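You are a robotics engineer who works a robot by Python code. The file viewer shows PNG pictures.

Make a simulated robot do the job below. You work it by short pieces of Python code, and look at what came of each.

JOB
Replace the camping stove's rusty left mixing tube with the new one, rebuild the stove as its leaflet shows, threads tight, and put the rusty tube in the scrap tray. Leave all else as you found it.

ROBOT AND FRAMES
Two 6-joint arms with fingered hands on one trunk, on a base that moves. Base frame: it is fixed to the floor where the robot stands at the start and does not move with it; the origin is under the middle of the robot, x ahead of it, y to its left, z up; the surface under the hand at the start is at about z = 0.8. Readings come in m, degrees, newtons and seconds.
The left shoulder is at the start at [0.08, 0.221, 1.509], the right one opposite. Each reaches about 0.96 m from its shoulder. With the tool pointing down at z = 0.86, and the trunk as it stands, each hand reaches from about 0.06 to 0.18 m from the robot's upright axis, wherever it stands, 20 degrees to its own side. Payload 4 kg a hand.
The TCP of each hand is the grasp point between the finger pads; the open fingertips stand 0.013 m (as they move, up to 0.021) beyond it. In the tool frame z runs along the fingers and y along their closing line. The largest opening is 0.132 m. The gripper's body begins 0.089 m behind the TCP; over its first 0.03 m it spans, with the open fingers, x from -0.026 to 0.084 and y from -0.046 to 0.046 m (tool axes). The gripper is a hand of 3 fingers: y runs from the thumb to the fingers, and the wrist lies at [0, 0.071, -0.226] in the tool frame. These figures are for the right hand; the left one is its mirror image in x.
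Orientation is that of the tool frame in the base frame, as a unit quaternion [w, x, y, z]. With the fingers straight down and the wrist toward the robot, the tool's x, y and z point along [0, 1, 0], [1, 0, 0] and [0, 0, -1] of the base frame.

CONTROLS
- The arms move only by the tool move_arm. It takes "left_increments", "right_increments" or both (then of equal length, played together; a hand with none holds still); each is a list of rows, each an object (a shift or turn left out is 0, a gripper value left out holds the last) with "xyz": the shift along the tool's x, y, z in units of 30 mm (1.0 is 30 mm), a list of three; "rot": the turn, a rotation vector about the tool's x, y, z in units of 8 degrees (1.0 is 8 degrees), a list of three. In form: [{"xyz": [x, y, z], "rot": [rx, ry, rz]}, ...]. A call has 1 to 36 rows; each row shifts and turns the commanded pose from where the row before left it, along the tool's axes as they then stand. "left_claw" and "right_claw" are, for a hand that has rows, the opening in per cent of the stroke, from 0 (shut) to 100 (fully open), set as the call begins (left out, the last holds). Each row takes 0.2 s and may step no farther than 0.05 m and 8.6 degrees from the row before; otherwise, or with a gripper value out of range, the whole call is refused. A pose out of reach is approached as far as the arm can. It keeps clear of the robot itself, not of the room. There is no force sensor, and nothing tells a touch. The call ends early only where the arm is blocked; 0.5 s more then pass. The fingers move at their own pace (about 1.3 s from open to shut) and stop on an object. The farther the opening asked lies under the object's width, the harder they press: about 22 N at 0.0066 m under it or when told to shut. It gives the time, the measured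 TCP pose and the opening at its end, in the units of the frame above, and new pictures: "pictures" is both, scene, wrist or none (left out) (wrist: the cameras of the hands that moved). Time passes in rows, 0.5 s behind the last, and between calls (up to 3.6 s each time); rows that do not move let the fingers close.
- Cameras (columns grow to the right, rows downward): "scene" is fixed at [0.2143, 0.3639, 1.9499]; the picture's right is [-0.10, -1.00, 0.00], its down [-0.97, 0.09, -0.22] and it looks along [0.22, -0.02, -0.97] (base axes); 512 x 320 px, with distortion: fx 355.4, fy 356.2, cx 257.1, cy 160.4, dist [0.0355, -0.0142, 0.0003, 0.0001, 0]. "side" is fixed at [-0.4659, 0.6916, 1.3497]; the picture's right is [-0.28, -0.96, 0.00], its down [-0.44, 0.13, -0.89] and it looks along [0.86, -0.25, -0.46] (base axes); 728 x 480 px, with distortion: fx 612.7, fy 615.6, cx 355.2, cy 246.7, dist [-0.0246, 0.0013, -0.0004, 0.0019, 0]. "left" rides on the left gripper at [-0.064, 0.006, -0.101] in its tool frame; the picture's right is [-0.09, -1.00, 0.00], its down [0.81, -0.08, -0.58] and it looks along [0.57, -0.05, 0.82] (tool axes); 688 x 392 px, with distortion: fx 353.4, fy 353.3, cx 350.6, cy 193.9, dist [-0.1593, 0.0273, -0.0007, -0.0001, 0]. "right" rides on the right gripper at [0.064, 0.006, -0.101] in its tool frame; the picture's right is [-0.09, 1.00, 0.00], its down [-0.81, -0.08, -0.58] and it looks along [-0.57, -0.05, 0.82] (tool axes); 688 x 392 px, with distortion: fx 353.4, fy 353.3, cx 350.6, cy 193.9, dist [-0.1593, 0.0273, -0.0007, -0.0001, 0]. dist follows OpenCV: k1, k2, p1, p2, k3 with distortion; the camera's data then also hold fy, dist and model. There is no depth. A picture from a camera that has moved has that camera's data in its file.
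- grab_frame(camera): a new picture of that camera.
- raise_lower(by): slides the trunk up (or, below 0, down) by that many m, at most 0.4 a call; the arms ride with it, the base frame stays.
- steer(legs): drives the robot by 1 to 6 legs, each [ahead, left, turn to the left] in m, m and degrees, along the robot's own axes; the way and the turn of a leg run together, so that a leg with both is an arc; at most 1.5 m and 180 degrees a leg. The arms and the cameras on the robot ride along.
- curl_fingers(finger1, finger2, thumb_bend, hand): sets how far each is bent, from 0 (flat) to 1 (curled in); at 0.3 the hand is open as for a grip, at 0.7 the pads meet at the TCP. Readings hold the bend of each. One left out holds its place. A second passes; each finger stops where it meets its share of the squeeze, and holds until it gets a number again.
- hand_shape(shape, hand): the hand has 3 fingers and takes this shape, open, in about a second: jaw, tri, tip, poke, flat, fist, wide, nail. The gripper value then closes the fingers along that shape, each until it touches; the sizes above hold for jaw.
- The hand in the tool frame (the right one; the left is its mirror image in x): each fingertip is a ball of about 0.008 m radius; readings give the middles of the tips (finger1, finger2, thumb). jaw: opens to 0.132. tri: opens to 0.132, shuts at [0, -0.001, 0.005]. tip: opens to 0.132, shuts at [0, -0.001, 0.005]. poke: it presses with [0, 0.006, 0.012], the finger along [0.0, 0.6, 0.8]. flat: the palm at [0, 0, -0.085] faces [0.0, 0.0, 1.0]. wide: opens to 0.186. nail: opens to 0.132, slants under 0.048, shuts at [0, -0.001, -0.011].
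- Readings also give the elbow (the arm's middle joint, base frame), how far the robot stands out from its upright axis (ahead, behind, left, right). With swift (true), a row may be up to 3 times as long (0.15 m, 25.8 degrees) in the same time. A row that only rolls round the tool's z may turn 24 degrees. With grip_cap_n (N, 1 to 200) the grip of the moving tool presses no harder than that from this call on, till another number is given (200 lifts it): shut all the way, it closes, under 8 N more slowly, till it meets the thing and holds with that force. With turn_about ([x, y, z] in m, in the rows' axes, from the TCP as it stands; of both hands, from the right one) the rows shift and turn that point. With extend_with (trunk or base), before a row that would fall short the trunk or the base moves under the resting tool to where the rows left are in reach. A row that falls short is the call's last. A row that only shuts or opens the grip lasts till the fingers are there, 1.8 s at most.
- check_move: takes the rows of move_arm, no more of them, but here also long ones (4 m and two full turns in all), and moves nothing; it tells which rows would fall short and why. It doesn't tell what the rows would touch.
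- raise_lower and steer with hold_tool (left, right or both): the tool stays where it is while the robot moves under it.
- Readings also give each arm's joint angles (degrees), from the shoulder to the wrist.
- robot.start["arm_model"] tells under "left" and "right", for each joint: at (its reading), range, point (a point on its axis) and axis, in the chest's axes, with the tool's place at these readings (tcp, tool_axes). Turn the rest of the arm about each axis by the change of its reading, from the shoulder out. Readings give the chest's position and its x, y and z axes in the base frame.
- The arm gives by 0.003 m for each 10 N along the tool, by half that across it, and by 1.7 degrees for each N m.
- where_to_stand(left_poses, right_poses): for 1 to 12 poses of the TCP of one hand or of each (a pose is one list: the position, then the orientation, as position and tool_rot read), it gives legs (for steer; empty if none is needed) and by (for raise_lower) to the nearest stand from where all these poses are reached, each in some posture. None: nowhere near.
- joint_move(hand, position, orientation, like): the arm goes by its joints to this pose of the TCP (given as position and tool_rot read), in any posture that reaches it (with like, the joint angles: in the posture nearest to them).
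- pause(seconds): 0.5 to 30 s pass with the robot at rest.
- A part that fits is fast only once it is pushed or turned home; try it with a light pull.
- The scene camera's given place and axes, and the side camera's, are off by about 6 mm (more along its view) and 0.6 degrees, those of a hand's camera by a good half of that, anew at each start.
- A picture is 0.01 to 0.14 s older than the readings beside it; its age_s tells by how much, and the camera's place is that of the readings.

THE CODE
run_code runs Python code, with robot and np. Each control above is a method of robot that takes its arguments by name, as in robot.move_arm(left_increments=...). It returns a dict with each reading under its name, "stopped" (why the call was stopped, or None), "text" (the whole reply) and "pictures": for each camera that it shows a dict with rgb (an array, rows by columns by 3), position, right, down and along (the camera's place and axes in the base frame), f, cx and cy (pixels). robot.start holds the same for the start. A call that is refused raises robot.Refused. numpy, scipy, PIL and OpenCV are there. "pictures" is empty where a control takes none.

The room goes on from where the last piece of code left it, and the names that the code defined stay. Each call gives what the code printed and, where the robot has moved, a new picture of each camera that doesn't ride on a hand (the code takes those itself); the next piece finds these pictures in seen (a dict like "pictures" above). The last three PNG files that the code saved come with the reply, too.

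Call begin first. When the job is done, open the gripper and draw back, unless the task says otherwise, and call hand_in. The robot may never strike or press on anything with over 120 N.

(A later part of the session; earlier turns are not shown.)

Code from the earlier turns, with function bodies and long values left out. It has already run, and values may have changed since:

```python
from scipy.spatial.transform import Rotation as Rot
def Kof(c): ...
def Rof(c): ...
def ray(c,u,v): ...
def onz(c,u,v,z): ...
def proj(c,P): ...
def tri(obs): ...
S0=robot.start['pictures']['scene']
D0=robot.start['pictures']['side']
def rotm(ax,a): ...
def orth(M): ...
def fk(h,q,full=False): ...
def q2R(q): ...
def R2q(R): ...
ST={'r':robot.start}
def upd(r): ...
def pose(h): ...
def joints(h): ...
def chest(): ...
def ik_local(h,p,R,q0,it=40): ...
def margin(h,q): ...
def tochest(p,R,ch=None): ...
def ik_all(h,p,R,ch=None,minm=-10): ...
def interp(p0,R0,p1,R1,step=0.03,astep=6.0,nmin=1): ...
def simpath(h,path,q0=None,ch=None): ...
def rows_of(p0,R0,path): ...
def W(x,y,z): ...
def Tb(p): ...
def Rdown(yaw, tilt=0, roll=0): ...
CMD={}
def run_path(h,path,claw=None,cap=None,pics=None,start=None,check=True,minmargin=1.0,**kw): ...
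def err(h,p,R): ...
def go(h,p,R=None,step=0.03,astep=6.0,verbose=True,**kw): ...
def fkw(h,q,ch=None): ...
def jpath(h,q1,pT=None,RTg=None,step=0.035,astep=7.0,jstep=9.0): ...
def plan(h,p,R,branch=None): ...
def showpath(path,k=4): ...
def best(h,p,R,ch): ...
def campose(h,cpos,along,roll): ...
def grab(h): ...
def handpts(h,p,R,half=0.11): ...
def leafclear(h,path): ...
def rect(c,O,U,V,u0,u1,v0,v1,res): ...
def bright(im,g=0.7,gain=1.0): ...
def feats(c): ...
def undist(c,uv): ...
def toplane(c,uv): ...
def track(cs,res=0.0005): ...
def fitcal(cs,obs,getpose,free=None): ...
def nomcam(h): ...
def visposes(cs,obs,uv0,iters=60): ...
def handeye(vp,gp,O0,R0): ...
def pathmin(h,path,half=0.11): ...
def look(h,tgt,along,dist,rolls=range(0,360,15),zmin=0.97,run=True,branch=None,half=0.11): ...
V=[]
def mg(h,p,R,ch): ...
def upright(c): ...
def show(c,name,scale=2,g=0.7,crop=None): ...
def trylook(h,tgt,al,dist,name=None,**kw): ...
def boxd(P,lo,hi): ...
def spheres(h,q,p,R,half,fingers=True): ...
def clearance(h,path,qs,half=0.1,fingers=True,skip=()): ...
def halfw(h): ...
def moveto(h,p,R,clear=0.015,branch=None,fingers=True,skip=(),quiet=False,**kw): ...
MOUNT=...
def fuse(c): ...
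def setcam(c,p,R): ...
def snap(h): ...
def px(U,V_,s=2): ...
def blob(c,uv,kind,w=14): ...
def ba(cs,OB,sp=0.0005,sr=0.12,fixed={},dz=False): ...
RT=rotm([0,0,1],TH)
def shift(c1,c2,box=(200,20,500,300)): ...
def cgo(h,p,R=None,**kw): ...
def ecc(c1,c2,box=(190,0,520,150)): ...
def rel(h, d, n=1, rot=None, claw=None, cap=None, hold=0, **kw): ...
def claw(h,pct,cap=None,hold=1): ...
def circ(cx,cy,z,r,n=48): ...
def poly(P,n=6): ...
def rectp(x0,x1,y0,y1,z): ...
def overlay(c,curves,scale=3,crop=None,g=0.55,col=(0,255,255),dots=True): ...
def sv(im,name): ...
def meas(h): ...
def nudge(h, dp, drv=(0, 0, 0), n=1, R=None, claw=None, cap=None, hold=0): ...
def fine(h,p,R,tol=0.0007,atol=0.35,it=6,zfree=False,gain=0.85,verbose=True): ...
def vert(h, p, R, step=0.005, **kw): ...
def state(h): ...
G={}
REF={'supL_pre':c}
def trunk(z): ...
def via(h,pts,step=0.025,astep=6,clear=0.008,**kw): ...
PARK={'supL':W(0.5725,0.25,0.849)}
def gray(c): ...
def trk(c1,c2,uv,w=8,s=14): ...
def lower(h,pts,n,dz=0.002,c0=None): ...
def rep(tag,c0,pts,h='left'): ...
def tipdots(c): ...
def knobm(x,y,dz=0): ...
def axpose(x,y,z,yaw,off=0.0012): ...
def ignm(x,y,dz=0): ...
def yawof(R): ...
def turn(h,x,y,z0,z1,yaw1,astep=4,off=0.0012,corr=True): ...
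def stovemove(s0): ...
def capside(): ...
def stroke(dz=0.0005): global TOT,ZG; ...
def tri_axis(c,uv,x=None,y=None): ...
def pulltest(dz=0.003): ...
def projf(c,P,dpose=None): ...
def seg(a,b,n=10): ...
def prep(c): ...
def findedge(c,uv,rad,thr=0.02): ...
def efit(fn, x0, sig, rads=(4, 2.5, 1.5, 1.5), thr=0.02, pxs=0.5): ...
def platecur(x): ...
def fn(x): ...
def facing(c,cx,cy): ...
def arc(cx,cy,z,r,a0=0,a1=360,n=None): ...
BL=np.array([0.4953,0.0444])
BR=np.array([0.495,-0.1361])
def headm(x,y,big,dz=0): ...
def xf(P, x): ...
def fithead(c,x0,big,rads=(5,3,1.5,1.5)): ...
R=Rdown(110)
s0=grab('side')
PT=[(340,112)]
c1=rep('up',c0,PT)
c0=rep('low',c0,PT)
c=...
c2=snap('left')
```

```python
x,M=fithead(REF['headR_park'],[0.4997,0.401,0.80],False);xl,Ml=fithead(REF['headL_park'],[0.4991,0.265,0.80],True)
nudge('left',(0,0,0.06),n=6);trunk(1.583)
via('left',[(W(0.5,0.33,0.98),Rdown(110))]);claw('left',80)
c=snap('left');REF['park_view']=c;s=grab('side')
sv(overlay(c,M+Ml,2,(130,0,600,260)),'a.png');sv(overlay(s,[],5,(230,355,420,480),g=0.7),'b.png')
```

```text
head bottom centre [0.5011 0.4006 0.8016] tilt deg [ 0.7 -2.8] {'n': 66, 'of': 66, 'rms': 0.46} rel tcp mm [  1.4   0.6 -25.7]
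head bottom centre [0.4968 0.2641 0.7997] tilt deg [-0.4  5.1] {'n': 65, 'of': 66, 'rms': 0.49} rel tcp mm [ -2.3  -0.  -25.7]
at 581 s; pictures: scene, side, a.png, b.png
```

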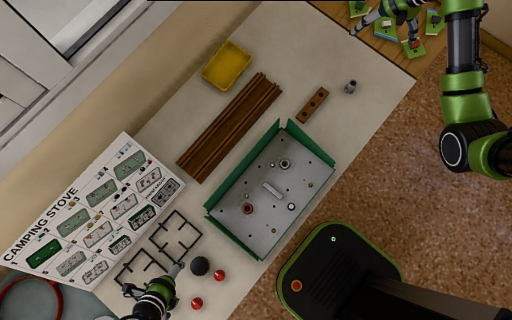

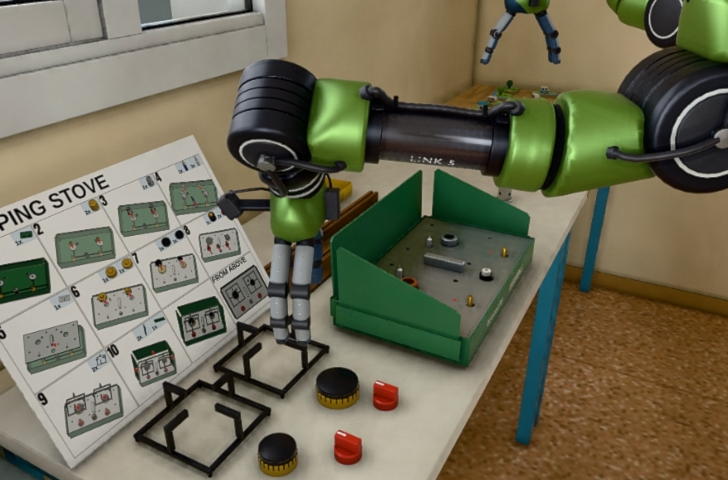

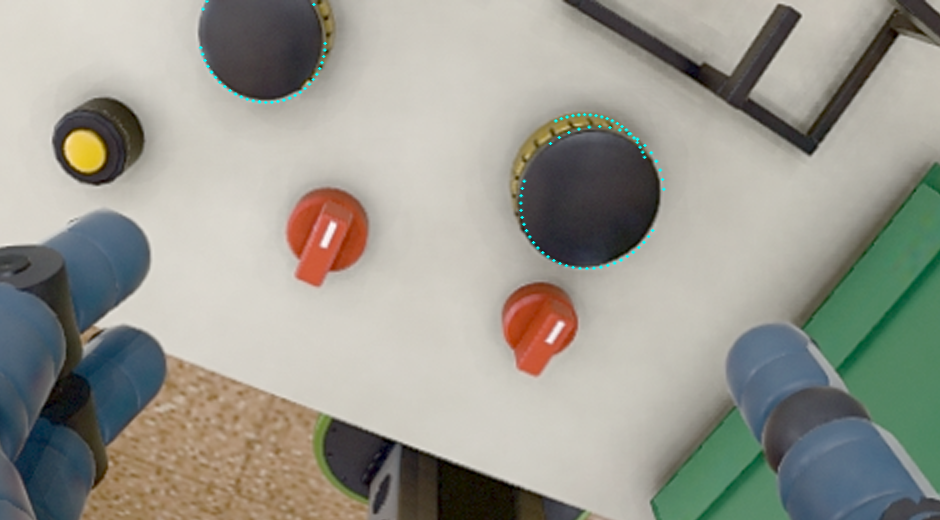

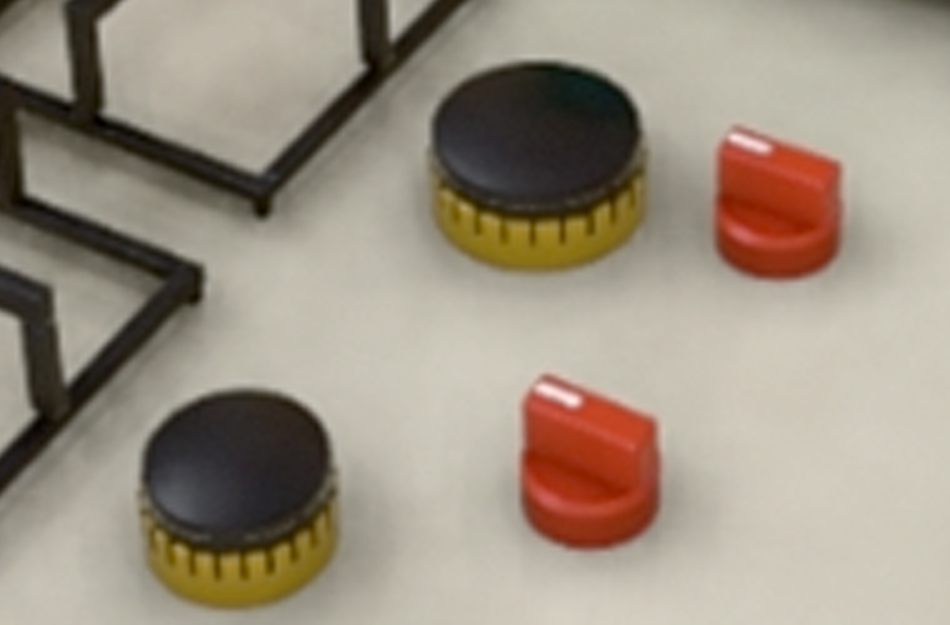

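```python
c=robot.start['pictures']['right']
for uv in ((452,692),(600,752),(1000,530),(630,765)): print(Tb(onz(c,*px(*uv),0.0)))
c=V[2]
for uv in ((990,718),(478,745),(328,483),(362,595)): print(Tb(onz(c,*px(*uv),0.0)))
print(ST['r']['stands out'],Tb(ST['r']['right_elbow']),Tb(pose('right')[0]))
print('tube top',Tb(tri([(V[1],*px(927,75)),(D0,505.5,181),(S0,1058/3,248/3)])[0]))
print('block',[Tb(onz(seen['scene'],u,v,0.82)) for u,v in ((297,117),(305,123),(321,87),(329,93))])
print('tray',[Tb(onz(S0,u/3,v/3,0.83)) for u,v in ((603,222),(678,279),(758,168),(685,120))])
```

```text
[-1.4354 -1.0886  0.    ]
[-1.4378 -1.6116  0.    ]
[-0.0126 -1.7381  0.    ]
[-1.4482 -1.7362  0.    ]
[-1.4293 -1.111   0.    ]
[-1.7192  0.5092  0.    ]
[-0.5653  0.708   0.    ]
[-0.9606  0.7173  0.    ]
[0.579, 0.29, 0.471, 0.601] [ 0.188  -0.326   1.2386] [ 0.493  -0.5048  1.1191]
tube top [ 0.4917 -0.5015  0.8455]
block [array([ 0.5641, -0.2984,  0.82  ]), array([ 0.5305, -0.2985,  0.82  ]), array([ 0.5666, -0.4353,  0.82  ]), array([ 0.5323, -0.4349,  0.82  ])]
tray [array([ 0.9117, -0.2099,  0.83  ]), array([ 0.8008, -0.211 ,  0.83  ]), array([ 0.8176, -0.3735,  0.83  ]), array([ 0.9221, -0.367 ,  0.83  ])]
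at 581 s; pictures: none, as the robot has not moved
```

```python
via('left',[(W(0.5,0.2,1.03),Rdown(110))])
r=upd(robot.steer(legs=[[0,-0.48,0]]));CMD.clear();print(r['stopped'],r['robot x, y, heading'],Tb(pose('left')[0]))
TB=np.array([0.4917,-0.5015])
T=[]
via('left',[axpose(*TB,0.95,120)]);T.append(snap('left'))
via('left',[axpose(*TB,0.91,60)]);T.append(snap('left'))
via('left',[axpose(TB[0]+0.03,TB[1],0.885,90)]);T.append(snap('left'))
def tubem(x,y,zb): return [circ(x,y,zb+0.046,0.013),circ(x,y,zb,0.0175)]
def around(c,P,w,hh): u,v=projf(c,np.array([P]))[0];u=min(max(u,w),688-w);v=min(max(v,hh),392-hh);return (int(u-w),int(v-hh),int(u-w)+2*w,int(v-hh)+2*hh)
sv(np.hstack([overlay(k,tubem(*TB,0.8),3,around(k,[*TB,0.825],70,80),g=0.8) for k in T]),'a.png')
```

```text
None [0.3351, -0.3452, 44.3] [ 0.4888 -0.2795  1.0295]
at 595 s; pictures: scene, side, a.png
```

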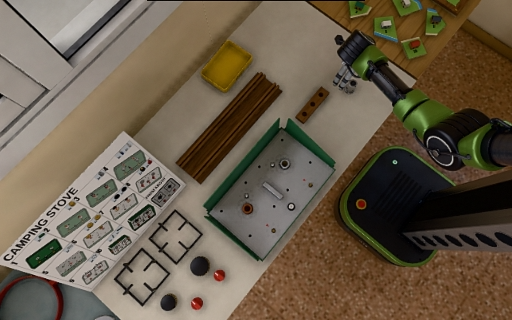

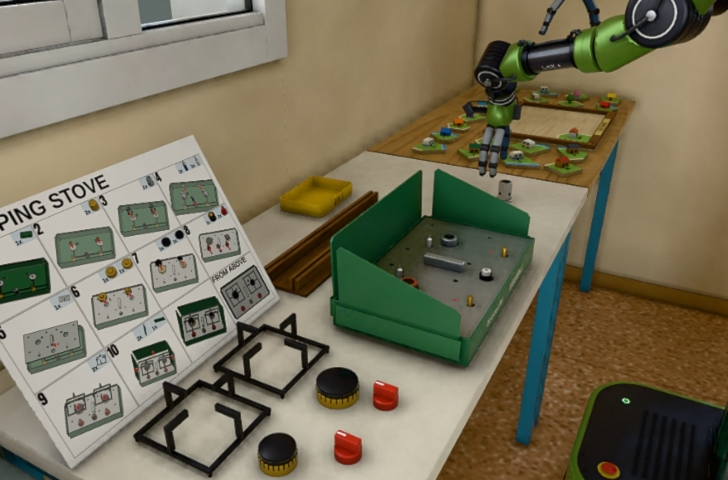

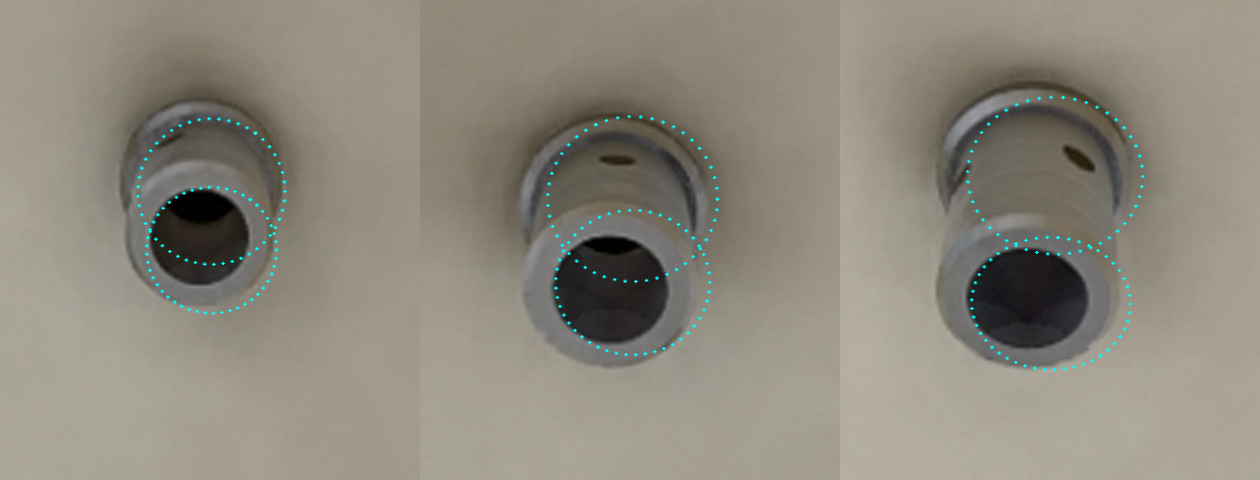

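```python
crs=[around(k,[*TB,0.825],70,80) for k in T]
P,res=tri([(k,cr[0]+(u-420*i+0.5)/3-0.5,cr[1]+(v+0.5)/3-0.5) for i,(k,cr,(u,v)) in enumerate(zip(T,crs,((199,237),(611,289),(1027,298))))]);P=Tb(P);print(P,res)
def fn(x):
    cx,cy,zt,ri,ro,rf,zf=x[:7];L=[]
    for i,c in enumerate(T):
        a=facing(c,cx,cy);d=x[7+6*i:13+6*i]
        L+=[(c,arc(cx,cy,zt,ri,n=30),d),(c,arc(cx,cy,zt-0.0015,ro,a+100,a+260),d),(c,arc(cx,cy,zf,rf,a-70,a+70),d)]
    return L
x,info=efit(fn,[*P,0.0097,0.0148,0.018,0.8]+[0]*18,[.002,.002,.002,.001,.001,.002,1e-6]+([.0005]*3+[.002]*3)*3,thr=0.012);print(x[:7],info)
TN=x[:7].copy()
sv(np.hstack([overlay(k,[p for c,p,d in fn(x) if c is k],3,cr,g=0.8) for k,cr in zip(T,crs)]),'a.png')
```

```text
[ 0.4925 -0.4978  0.8456] [0.00016435179395665042, 0.00017313000434068367, 0.0002139384818957254]
[ 0.4916 -0.4978  0.8435  0.0099  0.0152  0.0193  0.8   ] {'n': 179, 'of': 180, 'rms': 0.13}
at 595 s; pictures: a.png
```

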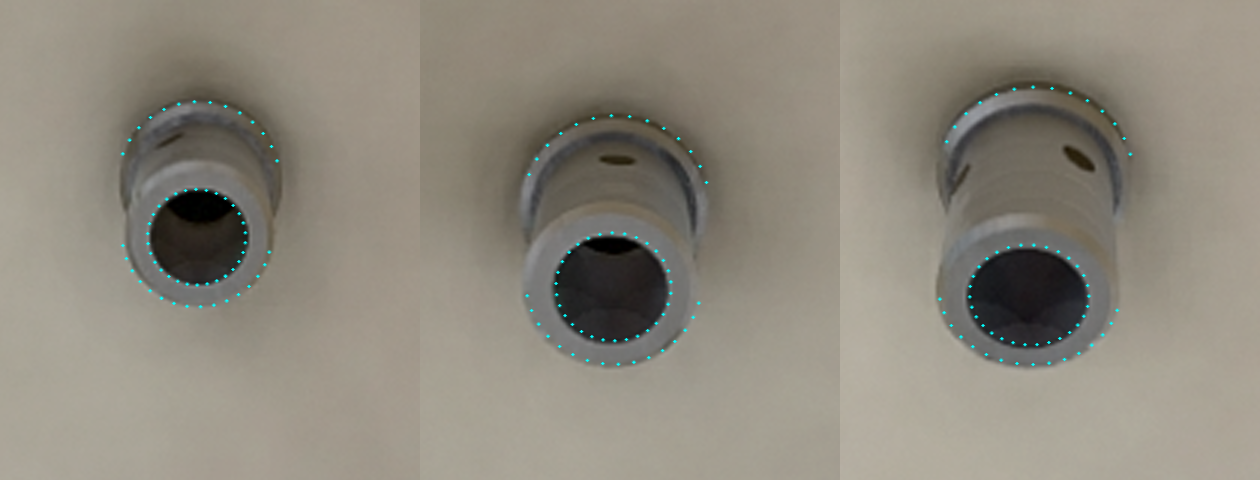

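```python
TB=np.array([0.492,-0.4978]);claw('left',36)
via('left',[axpose(*TB,0.875,90)]);fine('left',*axpose(*TB,0.875,90))
vert('left',*axpose(*TB,0.839,90));c=fine('left',*axpose(*TB,0.839,90));REF['new_pre']=c
claw('left',0);state('left');c0=snap('left');REF['new_grip']=c0
nudge('left',(0,0,0.02),n=5);c1=snap('left')
def tubeM(c,x):
    a=facing(c,x[0],x[1]);H=0.045
    return [xf(P,np.r_[x[:5],0]) for P in (arc(0,0,H,0.0099,n=30),arc(0,0,H-0.0015,0.0151,a+100,a+260),arc(0,0,0.0,0.019,a-60,a+60))]
def fittube(c,x0,sig=(.003,.003,.003,.05,.05),rads=(5,3,1.5,1.5)):
    x,info=efit(lambda x:[(c,P,None) for P in tubeM(c,x)],np.r_[x0,0,0][:5],sig,rads=rads,thr=0.012)
    print('tube bottom',x[:3],'tilt',np.degrees(x[3:]).round(1),info,'rel tcp mm',((x[:3]-Tb(c['ftp']))*1000).round(1));return x
xs=[fittube(k,Tb(k['ftp'])+[0,0.001,-0.039]) for k in (c,c0,c1)]
sv(np.hstack([overlay(k,tubeM(k,x),3,(280,70,430,240),g=0.8) for k,x in zip((c,c0,c1),xs)]),'a.png')
```

```text
left fine it 0 at [ 0.492  -0.4995  0.8754] err mm [-0.  -0.5  0.4] deg [ 0.07 -0.09 -0.04] q [-21.   13.6  61.7  41.2 -64.5  97.1]
left fine it 6 at [ 0.4934 -0.4979  0.8392] err mm [1.4 1.1 0.2] deg [-0.36  0.25 -0.04] q [-20.5  17.4  49.4  44.8 -58.9  90.2]
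left open 0.022 bend [0.63, 0.63, 0.64] tips [[-0.0117, 0.0191, 0.0053], [0.0122, 0.0201, 0.0047], [-0.0002, -0.0178, 0.0027]] tcp [ 0.4935 -0.4963  0.8383]
tube bottom [ 0.4921 -0.4976  0.8011] tilt [0.1 0.2] {'n': 58, 'of': 58, 'rms': 0.15} rel tcp mm [ -1.3   0.3 -38.1]
tube bottom [ 0.4923 -0.4958  0.8014] tilt [-0.5 -0.1] {'n': 55, 'of': 58, 'rms': 0.13} rel tcp mm [ -1.1   1.9 -37.8]
tube bottom [ 0.4931 -0.4976  0.8179] tilt [0.  0.5] {'n': 31, 'of': 58, 'rms': 0.59} rel tcp mm [ -0.8   0.8 -41.2]
at 606 s; pictures: scene, side, a.png
```

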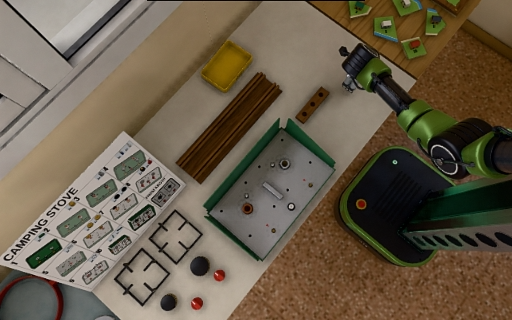

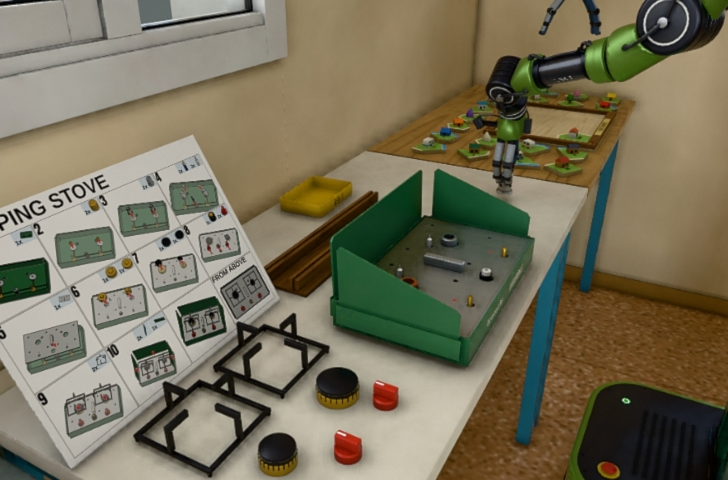

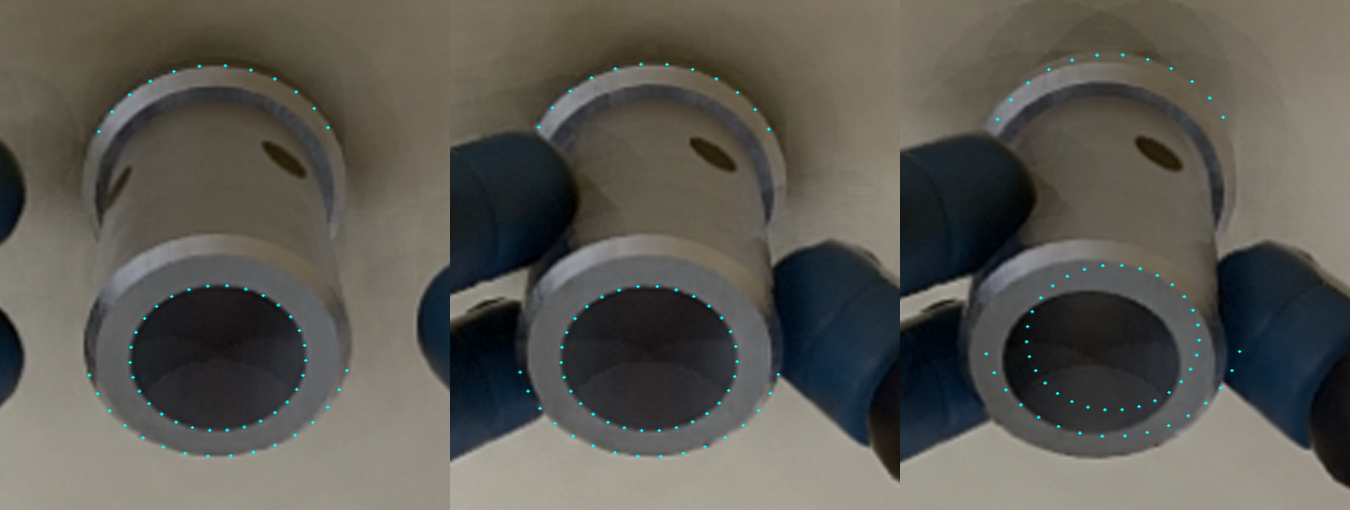

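```python
R=Rdown(100)
via('left',[(W(0.492,-0.499,0.93),Rdown(90)),(W(0.47,-0.35,1.02),R)],step=0.02)
r=upd(robot.steer(legs=[[0,0.48,0]]));CMD.clear();print(r['stopped'],r['robot x, y, heading'],Tb(pose('left')[0]))
R=Rdown(90)
via('left',[(W(0.40,0.30,0.96),Rdown(95)),(W(0.38,0.30,0.88),R),(W(0.38,0.30,0.85),R)],step=0.018)
c=fine('left',W(0.38,0.30,0.845),R,tol=0.001)
def multistart(fn,x0,sig,offs,**kw):
    best=None
    for o in offs:
        x=np.array(x0,float);x[:len(o)]+=o;x,info=efit(fn,x,sig,**kw);sc=info['n']/info['of']-info['rms']
        if best is None or sc>best[0]: best=(sc,x,info)
    return best[1:]
OFFS=[np.array(o)*0.0018 for o in ((0,0),(1,0),(-1,0),(0,1),(0,-1),(1,1),(-1,-1),(1,-1),(-1,1))]
def fittube(c,x0,sig=(.003,.003,.003,.05,.05),rads=(4,2.5,1.5,1.5),thr=0.012):
    x,info=multistart(lambda x:[(c,P,None) for P in tubeM(c,x)],np.r_[x0,0,0][:5],sig,OFFS,rads=rads,thr=thr)
    print('tube bottom',x[:3],'tilt',np.degrees(x[3:]).round(1),info,'rel tcp mm',((x[:3]-Tb(c['ftp']))*1000).round(1));return x
x=fittube(c,Tb(c['ftp'])+[-0.001,0.002,-0.038])
sv(overlay(c,tubeM(c,x),3,(280,70,430,240),g=0.8),'a.png')
```

```text
None [-0.0018, -0.0001, 44.2] [0.4776 0.1321 1.0227]
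left fine it 2 at [0.3798 0.3003 0.8457] err mm [-0.2  0.3  0.7] deg [ 0.21 -0.02 -0.16] q [ 28.   -4.2  77.8  34.9 -93.5  58.9]
tube bottom [0.3797 0.3026 0.8085] tilt [ 0.1 -1.4] {'n': 56, 'of': 58, 'rms': 0.13} rel tcp mm [ -0.1   2.3 -37.2]
at 618 s; pictures: scene, side, a.png
```

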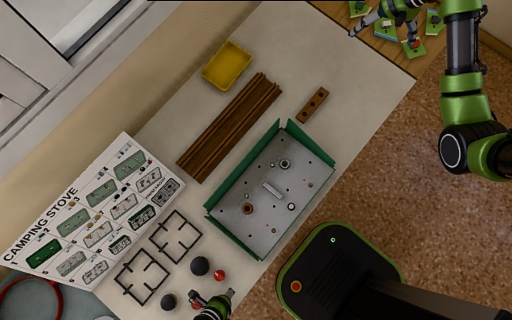

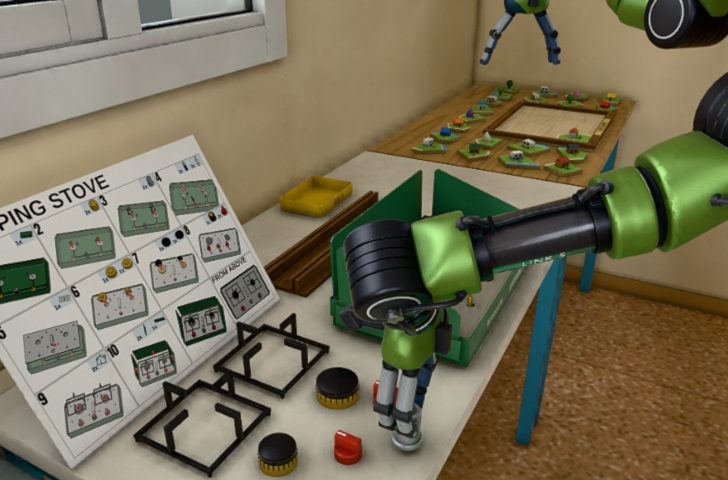

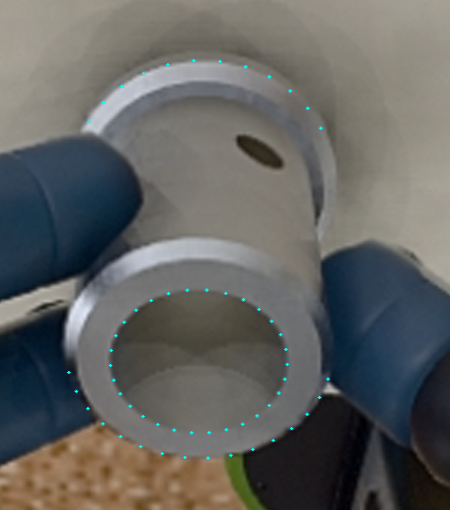

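```python
nudge('left',(0,0,-0.008),n=4);c=snap('left');x=fittube(c,Tb(c['ftp'])+[0,0.002,-0.037])
assert x[2]<0.8035
claw('left',36);c=snap('left');x=fittube(c,x[:3]);PARK['new']=x[:3].copy()
nudge('left',(0,0,0.05),n=5);claw('left',100)
via('left',[(W(0.42,0.27,0.99),Rdown(100)),(W(0.47,0.1,1.02),Rdown(100))],step=0.035)
U2=[]
for tgt,al,dist in (([0.47,-0.046,0.85],[0,0,-1],0.28),([0.48,0.02,0.86],[0.45,-0.3,-0.8],0.27)):
    U2.append(trylook('left',tgt,al,dist,zmin=0.965,half=0.08,rolls=[0]))
sv(overlay(U2[0],[],2,(130,50,600,340)),'a.png');sv(overlay(U2[1],[],3,(240,50,560,330)),'b.png')
```

```text
tube bottom [0.3792 0.3032 0.8015] tilt [ 0.2 -1.4] {'n': 54, 'of': 58, 'rms': 0.14} rel tcp mm [  0.    2.4 -37.1]
tube bottom [0.3786 0.3032 0.8011] tilt [0.1 0.3] {'n': 58, 'of': 58, 'rms': 0.12} rel tcp mm [ -0.7   2.2 -37.1]
roll 0 q [-35.3  -7.9 103.7  21.1 -51.  101.6] tcp [ 0.4766 -0.0456  1.0117]
roll 0 q [  6.2 -24.2  95.   74.7 -76.   -6.2] tcp [0.4141 0.0644 0.9894]
at 629 s; pictures: scene, side, a.png, b.png
```

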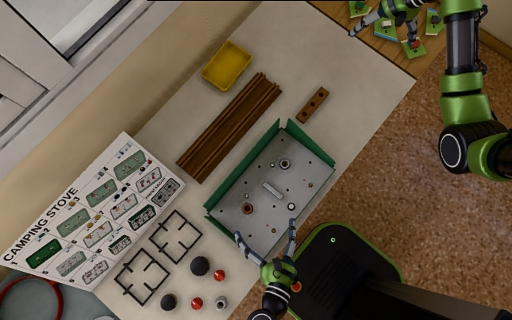

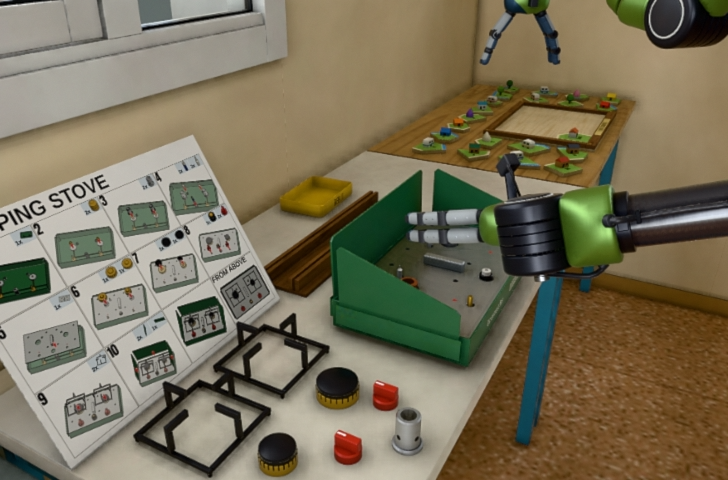

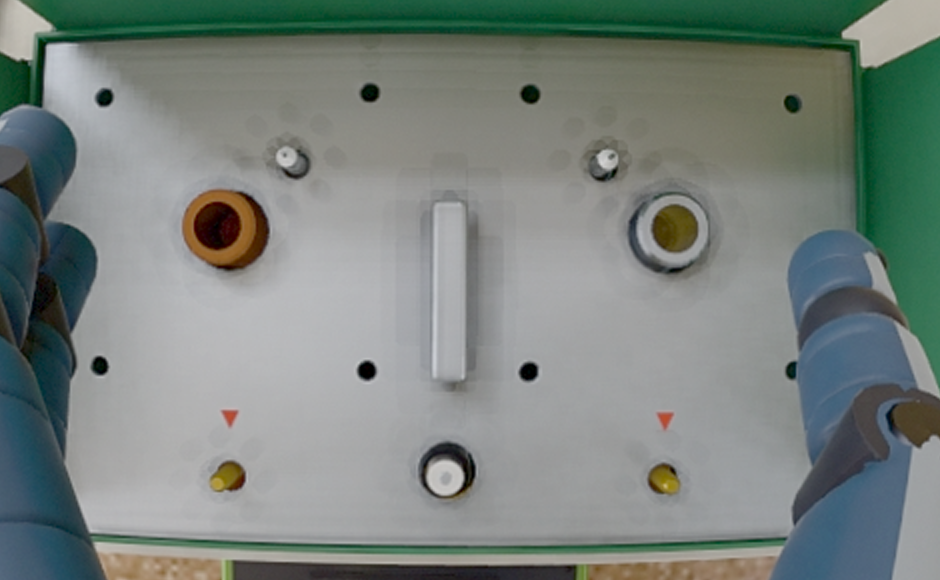

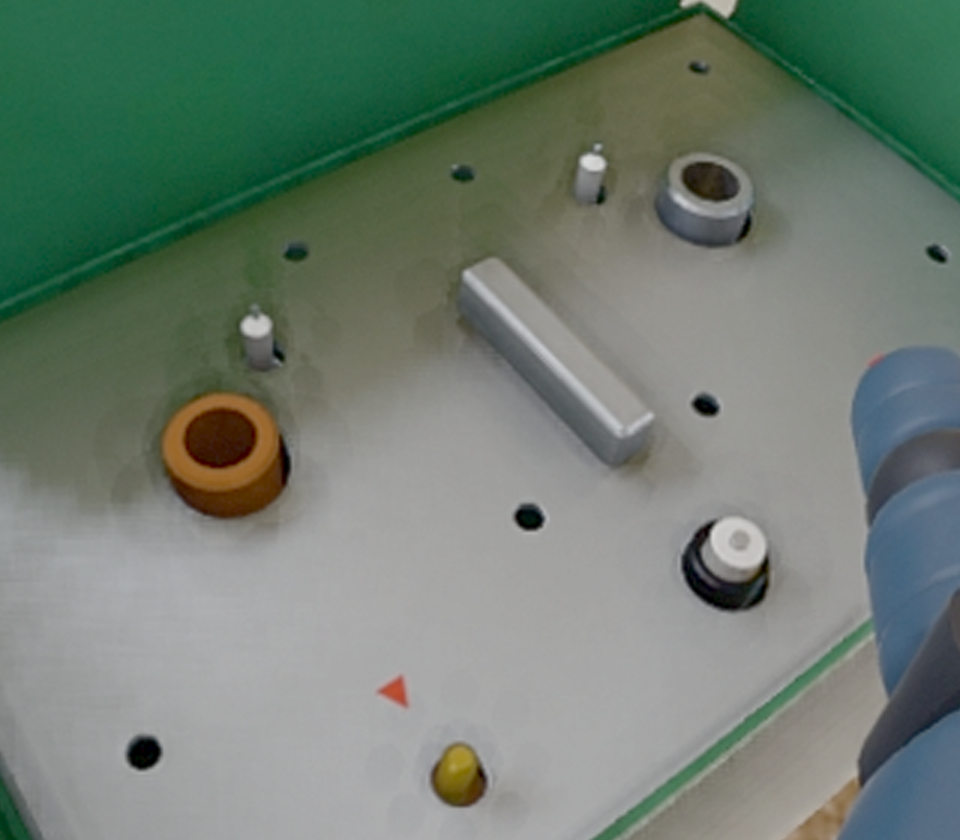

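```python
def platepts(x): # plate frame: origin plate centre on its top face
    return [xf(P,x) for P in PLATE]
PLATE=[arc(0.024+a*0.0573,sy*0.0904+b*0.0573,0,0.0038,n=14) for sy in (1,-1) for a in (1,-1) for b in (1,-1)]
def fn(x):
    L=[]
    for i,c in enumerate(U2):
        d=x[14+6*i:20+6*i]
        L+=[(c,P,d) for P in platepts(np.r_[x[:3],0,0,x[3]])]+[(c,arc(x[4],x[5],x[8],0.0099,n=30),d),(c,arc(x[6],x[7],x[8],0.0099,n=30),d),(c,arc(x[9],x[10],x[11],0.007,facing(c,x[9],x[10])+90,facing(c,x[9],x[10])+270),d)]
    return L
x,info=efit(fn,[0.4702,-0.0468,0.8487,0,*BL,*BR,0.862,0.3966,-0.0463,0.8631,0,0]+[0]*12,[.001,.001,.001,.01,.002,.002,.002,.002,.003,.002,.002,.002,1,1]+([.0005]*3+[.002]*3)*2);print(x[:12],info)
for i,c in enumerate(U2):
    d=x[14+6*i:20+6*i];setcam(c,c['position']+RT@d[:3],Rot.from_rotvec(RT@d[3:]).as_matrix()@Rof(c))
PL0=np.r_[x[:3],0,0,x[3]];TL=np.r_[x[4:6],x[8]];TR=np.r_[x[6:8],x[8]];BAT=x[9:12].copy()
sv(np.vstack([overlay(U2[0],[rectp(0.361,0.582,-0.229,0.135,0.8497)],4,cr) for cr in ((135,55,465,125),(150,290,480,345))]),'a.png')
go('left',pose('left')[0]+W(0,0.05,0.05),verbose=False)
moveto('left',W(0.43,0.33,1.0),Rdown(110),branch=-1)
RV=[]
for (X_,Y_,Z_,yaw) in ((0.52,-0.08,0.99,-120),(0.52,-0.046,0.98,-90),(0.47,-0.02,0.97,-60),(0.50,-0.046,0.93,-90)):
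    if len(RV)==3: claw('right',30)
    moveto('right',W(X_,Y_,Z_),Rdown(yaw),branch=-1,clear=0.005);RV.append(snap('right'))
sv(overlay(RV[1],platepts(PL0),2,(100,0,600,260)),'b.png')
```

```text
[ 0.4703 -0.0469  0.8488 -0.0029  0.4956  0.0447  0.4952 -0.1367  0.8621  0.3967 -0.0458  0.8633] {'n': 376, 'of': 380, 'rms': 0.3}
left at [0.4128 0.119  1.0397] q [ 21.  -25.5 105.6  69.8 -91.9   0.2] clear (0.0633, 'sL')
right at [ 0.5176 -0.0808  0.989 ] q [-11.9   4.6  92.6  30.9 -71.1 127.5] clear (0.0309, 'back')
right at [ 0.5209 -0.046   0.9807] q [-14.1  11.5  82.5  38.7 -84.9 102.1] clear (0.0342, 'back')
right at [ 0.47   -0.02    0.9703] q [-18.8  10.6  81.7  39.8 -99.5  82.1] clear (0.0437, 'back')
right at [ 0.501  -0.0456  0.93  ] q [-14.7   9.3  76.7  39.7 -78.2  98. ] clear (0.021, 'stove')
at 642 s; pictures: scene, side, a.png, b.png
```

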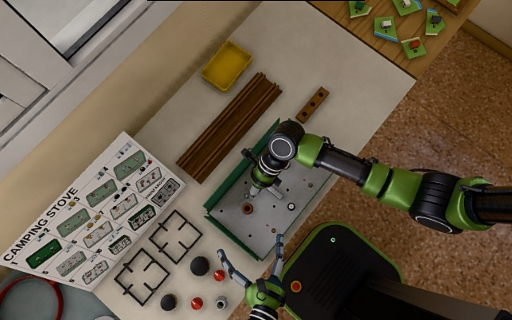

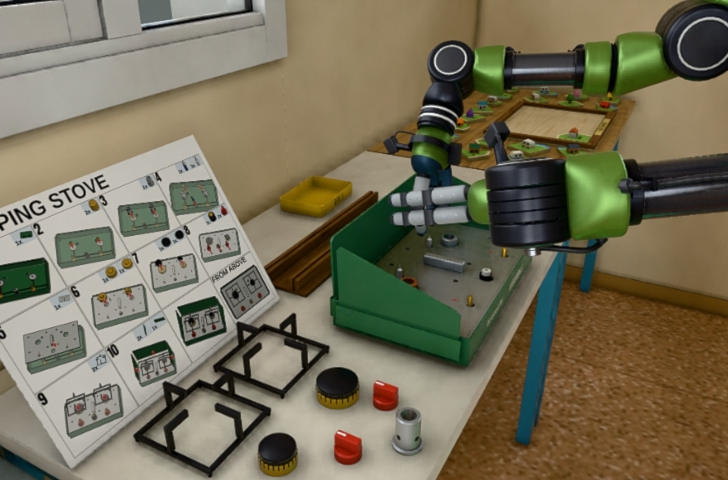

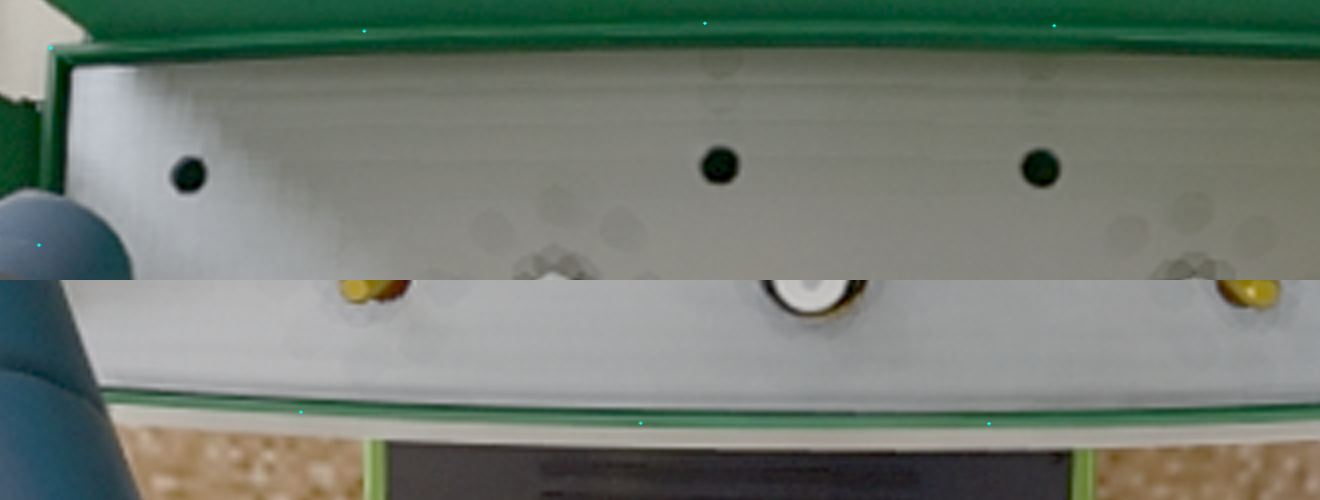

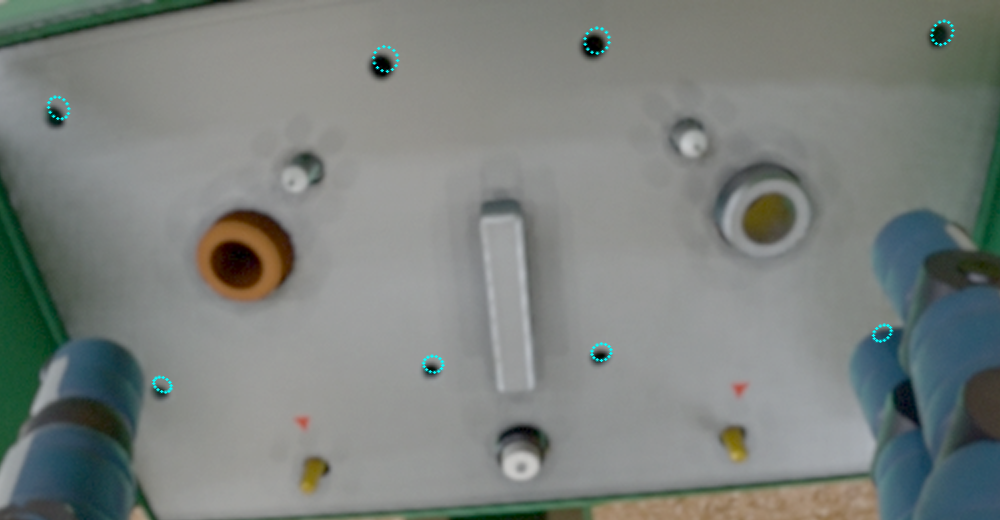

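```python
_run_path=run_path
def run_path(h,path,tol=0.012,**kw):
    r=_run_path(h,path,**kw);e=np.linalg.norm(pose(h)[0]-path[-1][0]);a=np.degrees(Rot.from_matrix(pose(h)[1].T@path[-1][1]).magnitude())
    if e>tol or a>5 or r['stopped']:
        print(r['text'][:500]);raise RuntimeError(f'fell short by {e:.4f} m {a:.1f} deg')
    return r
p,R=W(0.43,0.33,1.0),Rdown(110)
path=interp(*pose('left'),p,R,0.035,7);s=simpath('left',path);print(s['ok'],s['margin'],s['jump'],s['q'],clearance('left',path,s['qs'],0.075))
print(robot.check_move(left_increments=rows_of(*pose('left'),path))['text'])
q,path=plan('left',p,R,-1);print(q,len(path));print(robot.check_move(left_increments=rows_of(*pose('left'),path))['text'])
print(joints('left'),Tb(ST['r']['left_elbow']))
```

```text
True 12.545677618486764 7.533042446632287 [  29.2339   -2.1662  101.589    40.6264 -102.4543   90.052 ] (0.0634, 'sL')
left hand would fall short: row 1, 2, 3, 4, 5, 6 (row 1: the arm would meet the robot's body; short by 0.016 m and 7.0 degrees; another posture of the arm reaches the last pose; with extend_with the robot looks for a place from which the rows are in reach)
left fingertips at the last pose, as now bent (base frame): [[0.007, 0.579, 0.994], [-0.003, 0.557, 0.994], [0.138, 0.506, 0.995]]
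[  29.2334   -2.1658  101.5895   40.6263 -102.4548   90.0529] 14
every row is in reach
left fingertips at the last pose, as now bent (base frame): [[0.007, 0.579, 0.994], [-0.003, 0.557, 0.994], [0.137, 0.506, 0.995]]
[ 21.  -25.5 105.6  69.8 -91.8   0.2] [-0.035   0.1787  1.2271]
at 642 s; pictures: scene, side
```

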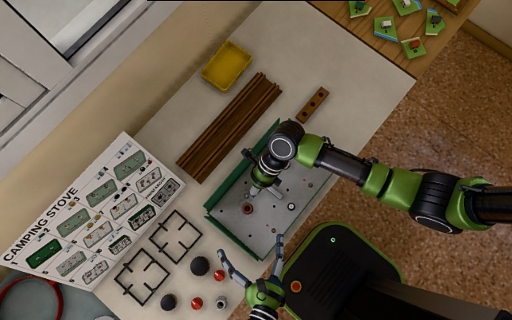

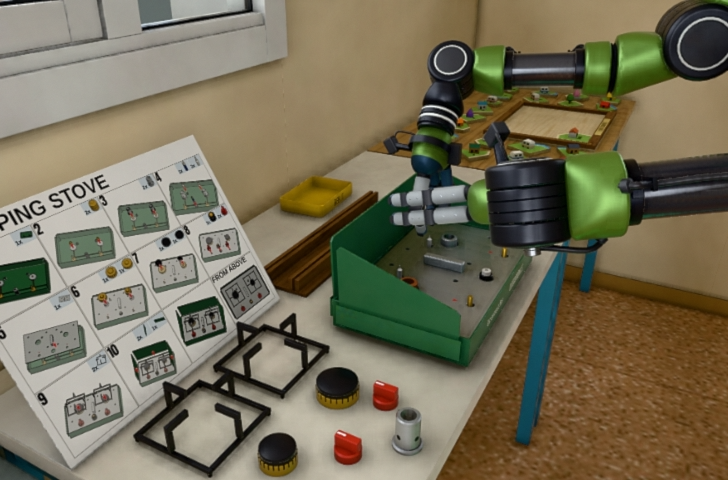

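```python
print(clearance('left',path,simpath('left',path)['qs'],0.075))
run_path('left',path);print(Tb(pose('left')[0]),joints('left'))
def mountd(c,m):
    Rc=Rof(c);return np.r_[Tb(Rc@m[:3]),Tb(Rc@m[3:6])]
def visible(c,P,box):
    u,v=projf(c,P.mean(0)[None])[0];return box[0]<u<box[2] and box[1]<v<box[3]
RCUR=platepts(PL0)+[arc(*TL,0.0099,n=30),arc(*TR,0.0099,n=30)]
SEL=[[P for P in RCUR if visible(c,P,(5,5,683,190 if i<3 else 130))] for i,c in enumerate(RV)];print([len(s) for s in SEL])
def fn(x): return [(c,P,mountd(c,x[:6])+x[6+6*i:12+6*i]) for i,c in enumerate(RV) for P in SEL[i]]
x,info=efit(fn,np.zeros(30),[.003,.003,.004,.006,.006,.006]+([.0005]*3+[.002]*3)*4,rads=(6,4,2.5,1.5,1.5),thr=0.012);print(x[:3]*1000,np.degrees(x[3:6]),info);print(x[6:].reshape(4,6)*1000)
ims=[]
for i,c in enumerate(RV):
    k=dict(c);d=mountd(c,x[:6])+x[6+6*i:12+6*i];setcam(k,c['position']+RT@d[:3],Rot.from_rotvec(RT@d[3:]).as_matrix()@Rof(c));ims.append(overlay(k,SEL[i],1,(0,0,688,260)))
sv(np.vstack([np.hstack(ims[:2]),np.hstack(ims[2:])]),'a.png');XR=x.copy()
```

```text
(0.0326, 'sL')
[0.4296 0.3283 0.9993] [  29.5   -2.7  102.5   40.8 -102.8   90.3]
[7, 9, 5, 2]
[-1.5021 -4.3458 -1.4087] [-0.6592  0.672   0.4223] {'n': 405, 'of': 418, 'rms': 0.85}
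[[ 0.0034  0.2773  0.4745  0.2757  0.7645 -0.5383]
 [ 0.1292 -0.098  -0.2378  2.4686 -0.6509 -3.8828]
 [ 0.2724 -0.1892 -0.2855 -0.0917 -2.9095  0.8314]
 [-0.071   1.0883  1.4525 -0.8009  2.6742  7.2452]]
at 646 s; pictures: scene, side, a.png
```

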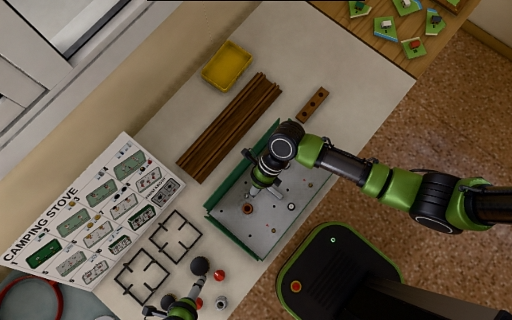

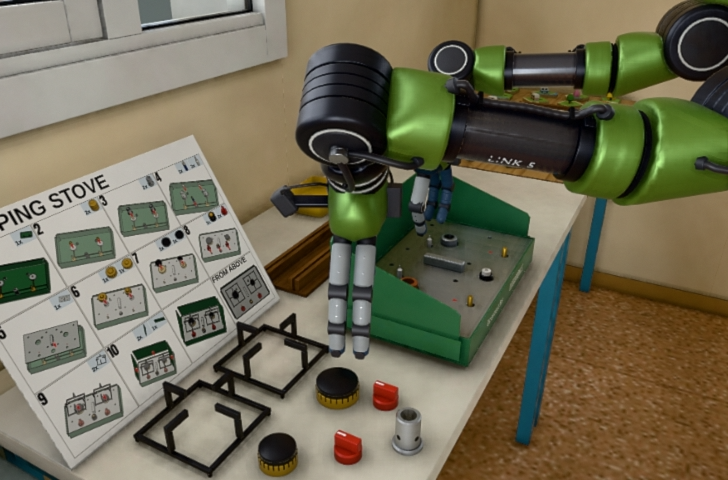

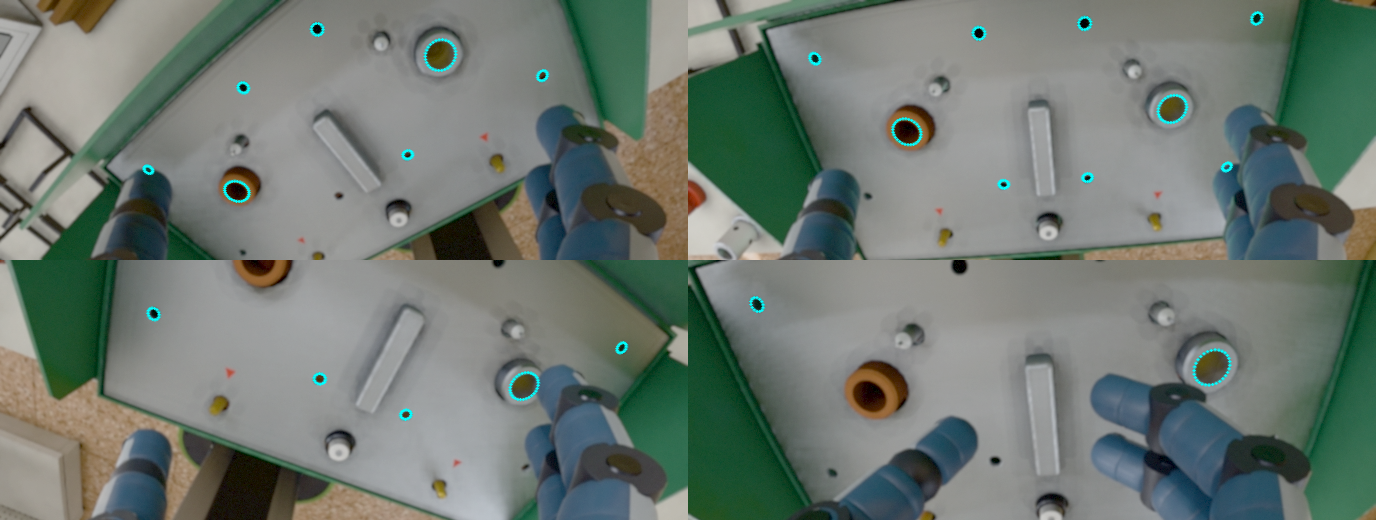

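```python
MOUNT['right']=(XR[:3].copy(),Rot.from_rotvec(XR[3:6]).as_matrix())
claw('right',22)
RP=Rdown(-90);G['plate']=(W(0.4705,-0.0469,0.863),RP);p=G['plate'][0]
via('right',[(p+[0,0,0.03],RP)],step=0.015);fine('right',p+[0,0,0.03],RP)
vert('right',p,RP);c=fine('right',p,RP);REF['plate_pre']=c
hm=[rectp(0.4365,0.505,-0.0531,-0.0407,0.8648)]
claw('right',0);state('right');c0=snap('right');REF['plate_grip']=c0
sv(np.vstack([overlay(c,hm+RCUR+tipdots(c),1.6,(0,0,688,300)),overlay(c0,[],1.6,(0,0,688,300))]),'a.png');print(Tb(c0['ftp']))
```

```text
right fine it 3 at [ 0.47   -0.0471  0.8933] err mm [-0.5 -0.2  0.3] deg [-0.13  0.12 -0.04] q [-15.6   5.8  74.9  40.4 -73.6  95.1]
right fine it 6 at [ 0.4701 -0.0465  0.8635] err mm [-0.4  0.4  0.5] deg [ 0.34 -0.11 -0.2 ] q [-15.5   7.5  67.4  42.1 -69.1  90.8]
right open 0.0188 bend [0.65, 0.65, 0.64] tips [[0.0124, 0.016, 0.0052], [-0.0117, 0.0162, 0.0046], [-0.0007, -0.0187, 0.0046]] tcp [ 0.47   -0.0435  0.8634]
[ 0.4702 -0.0448  0.8632]
at 656 s; pictures: scene, side, a.png
```

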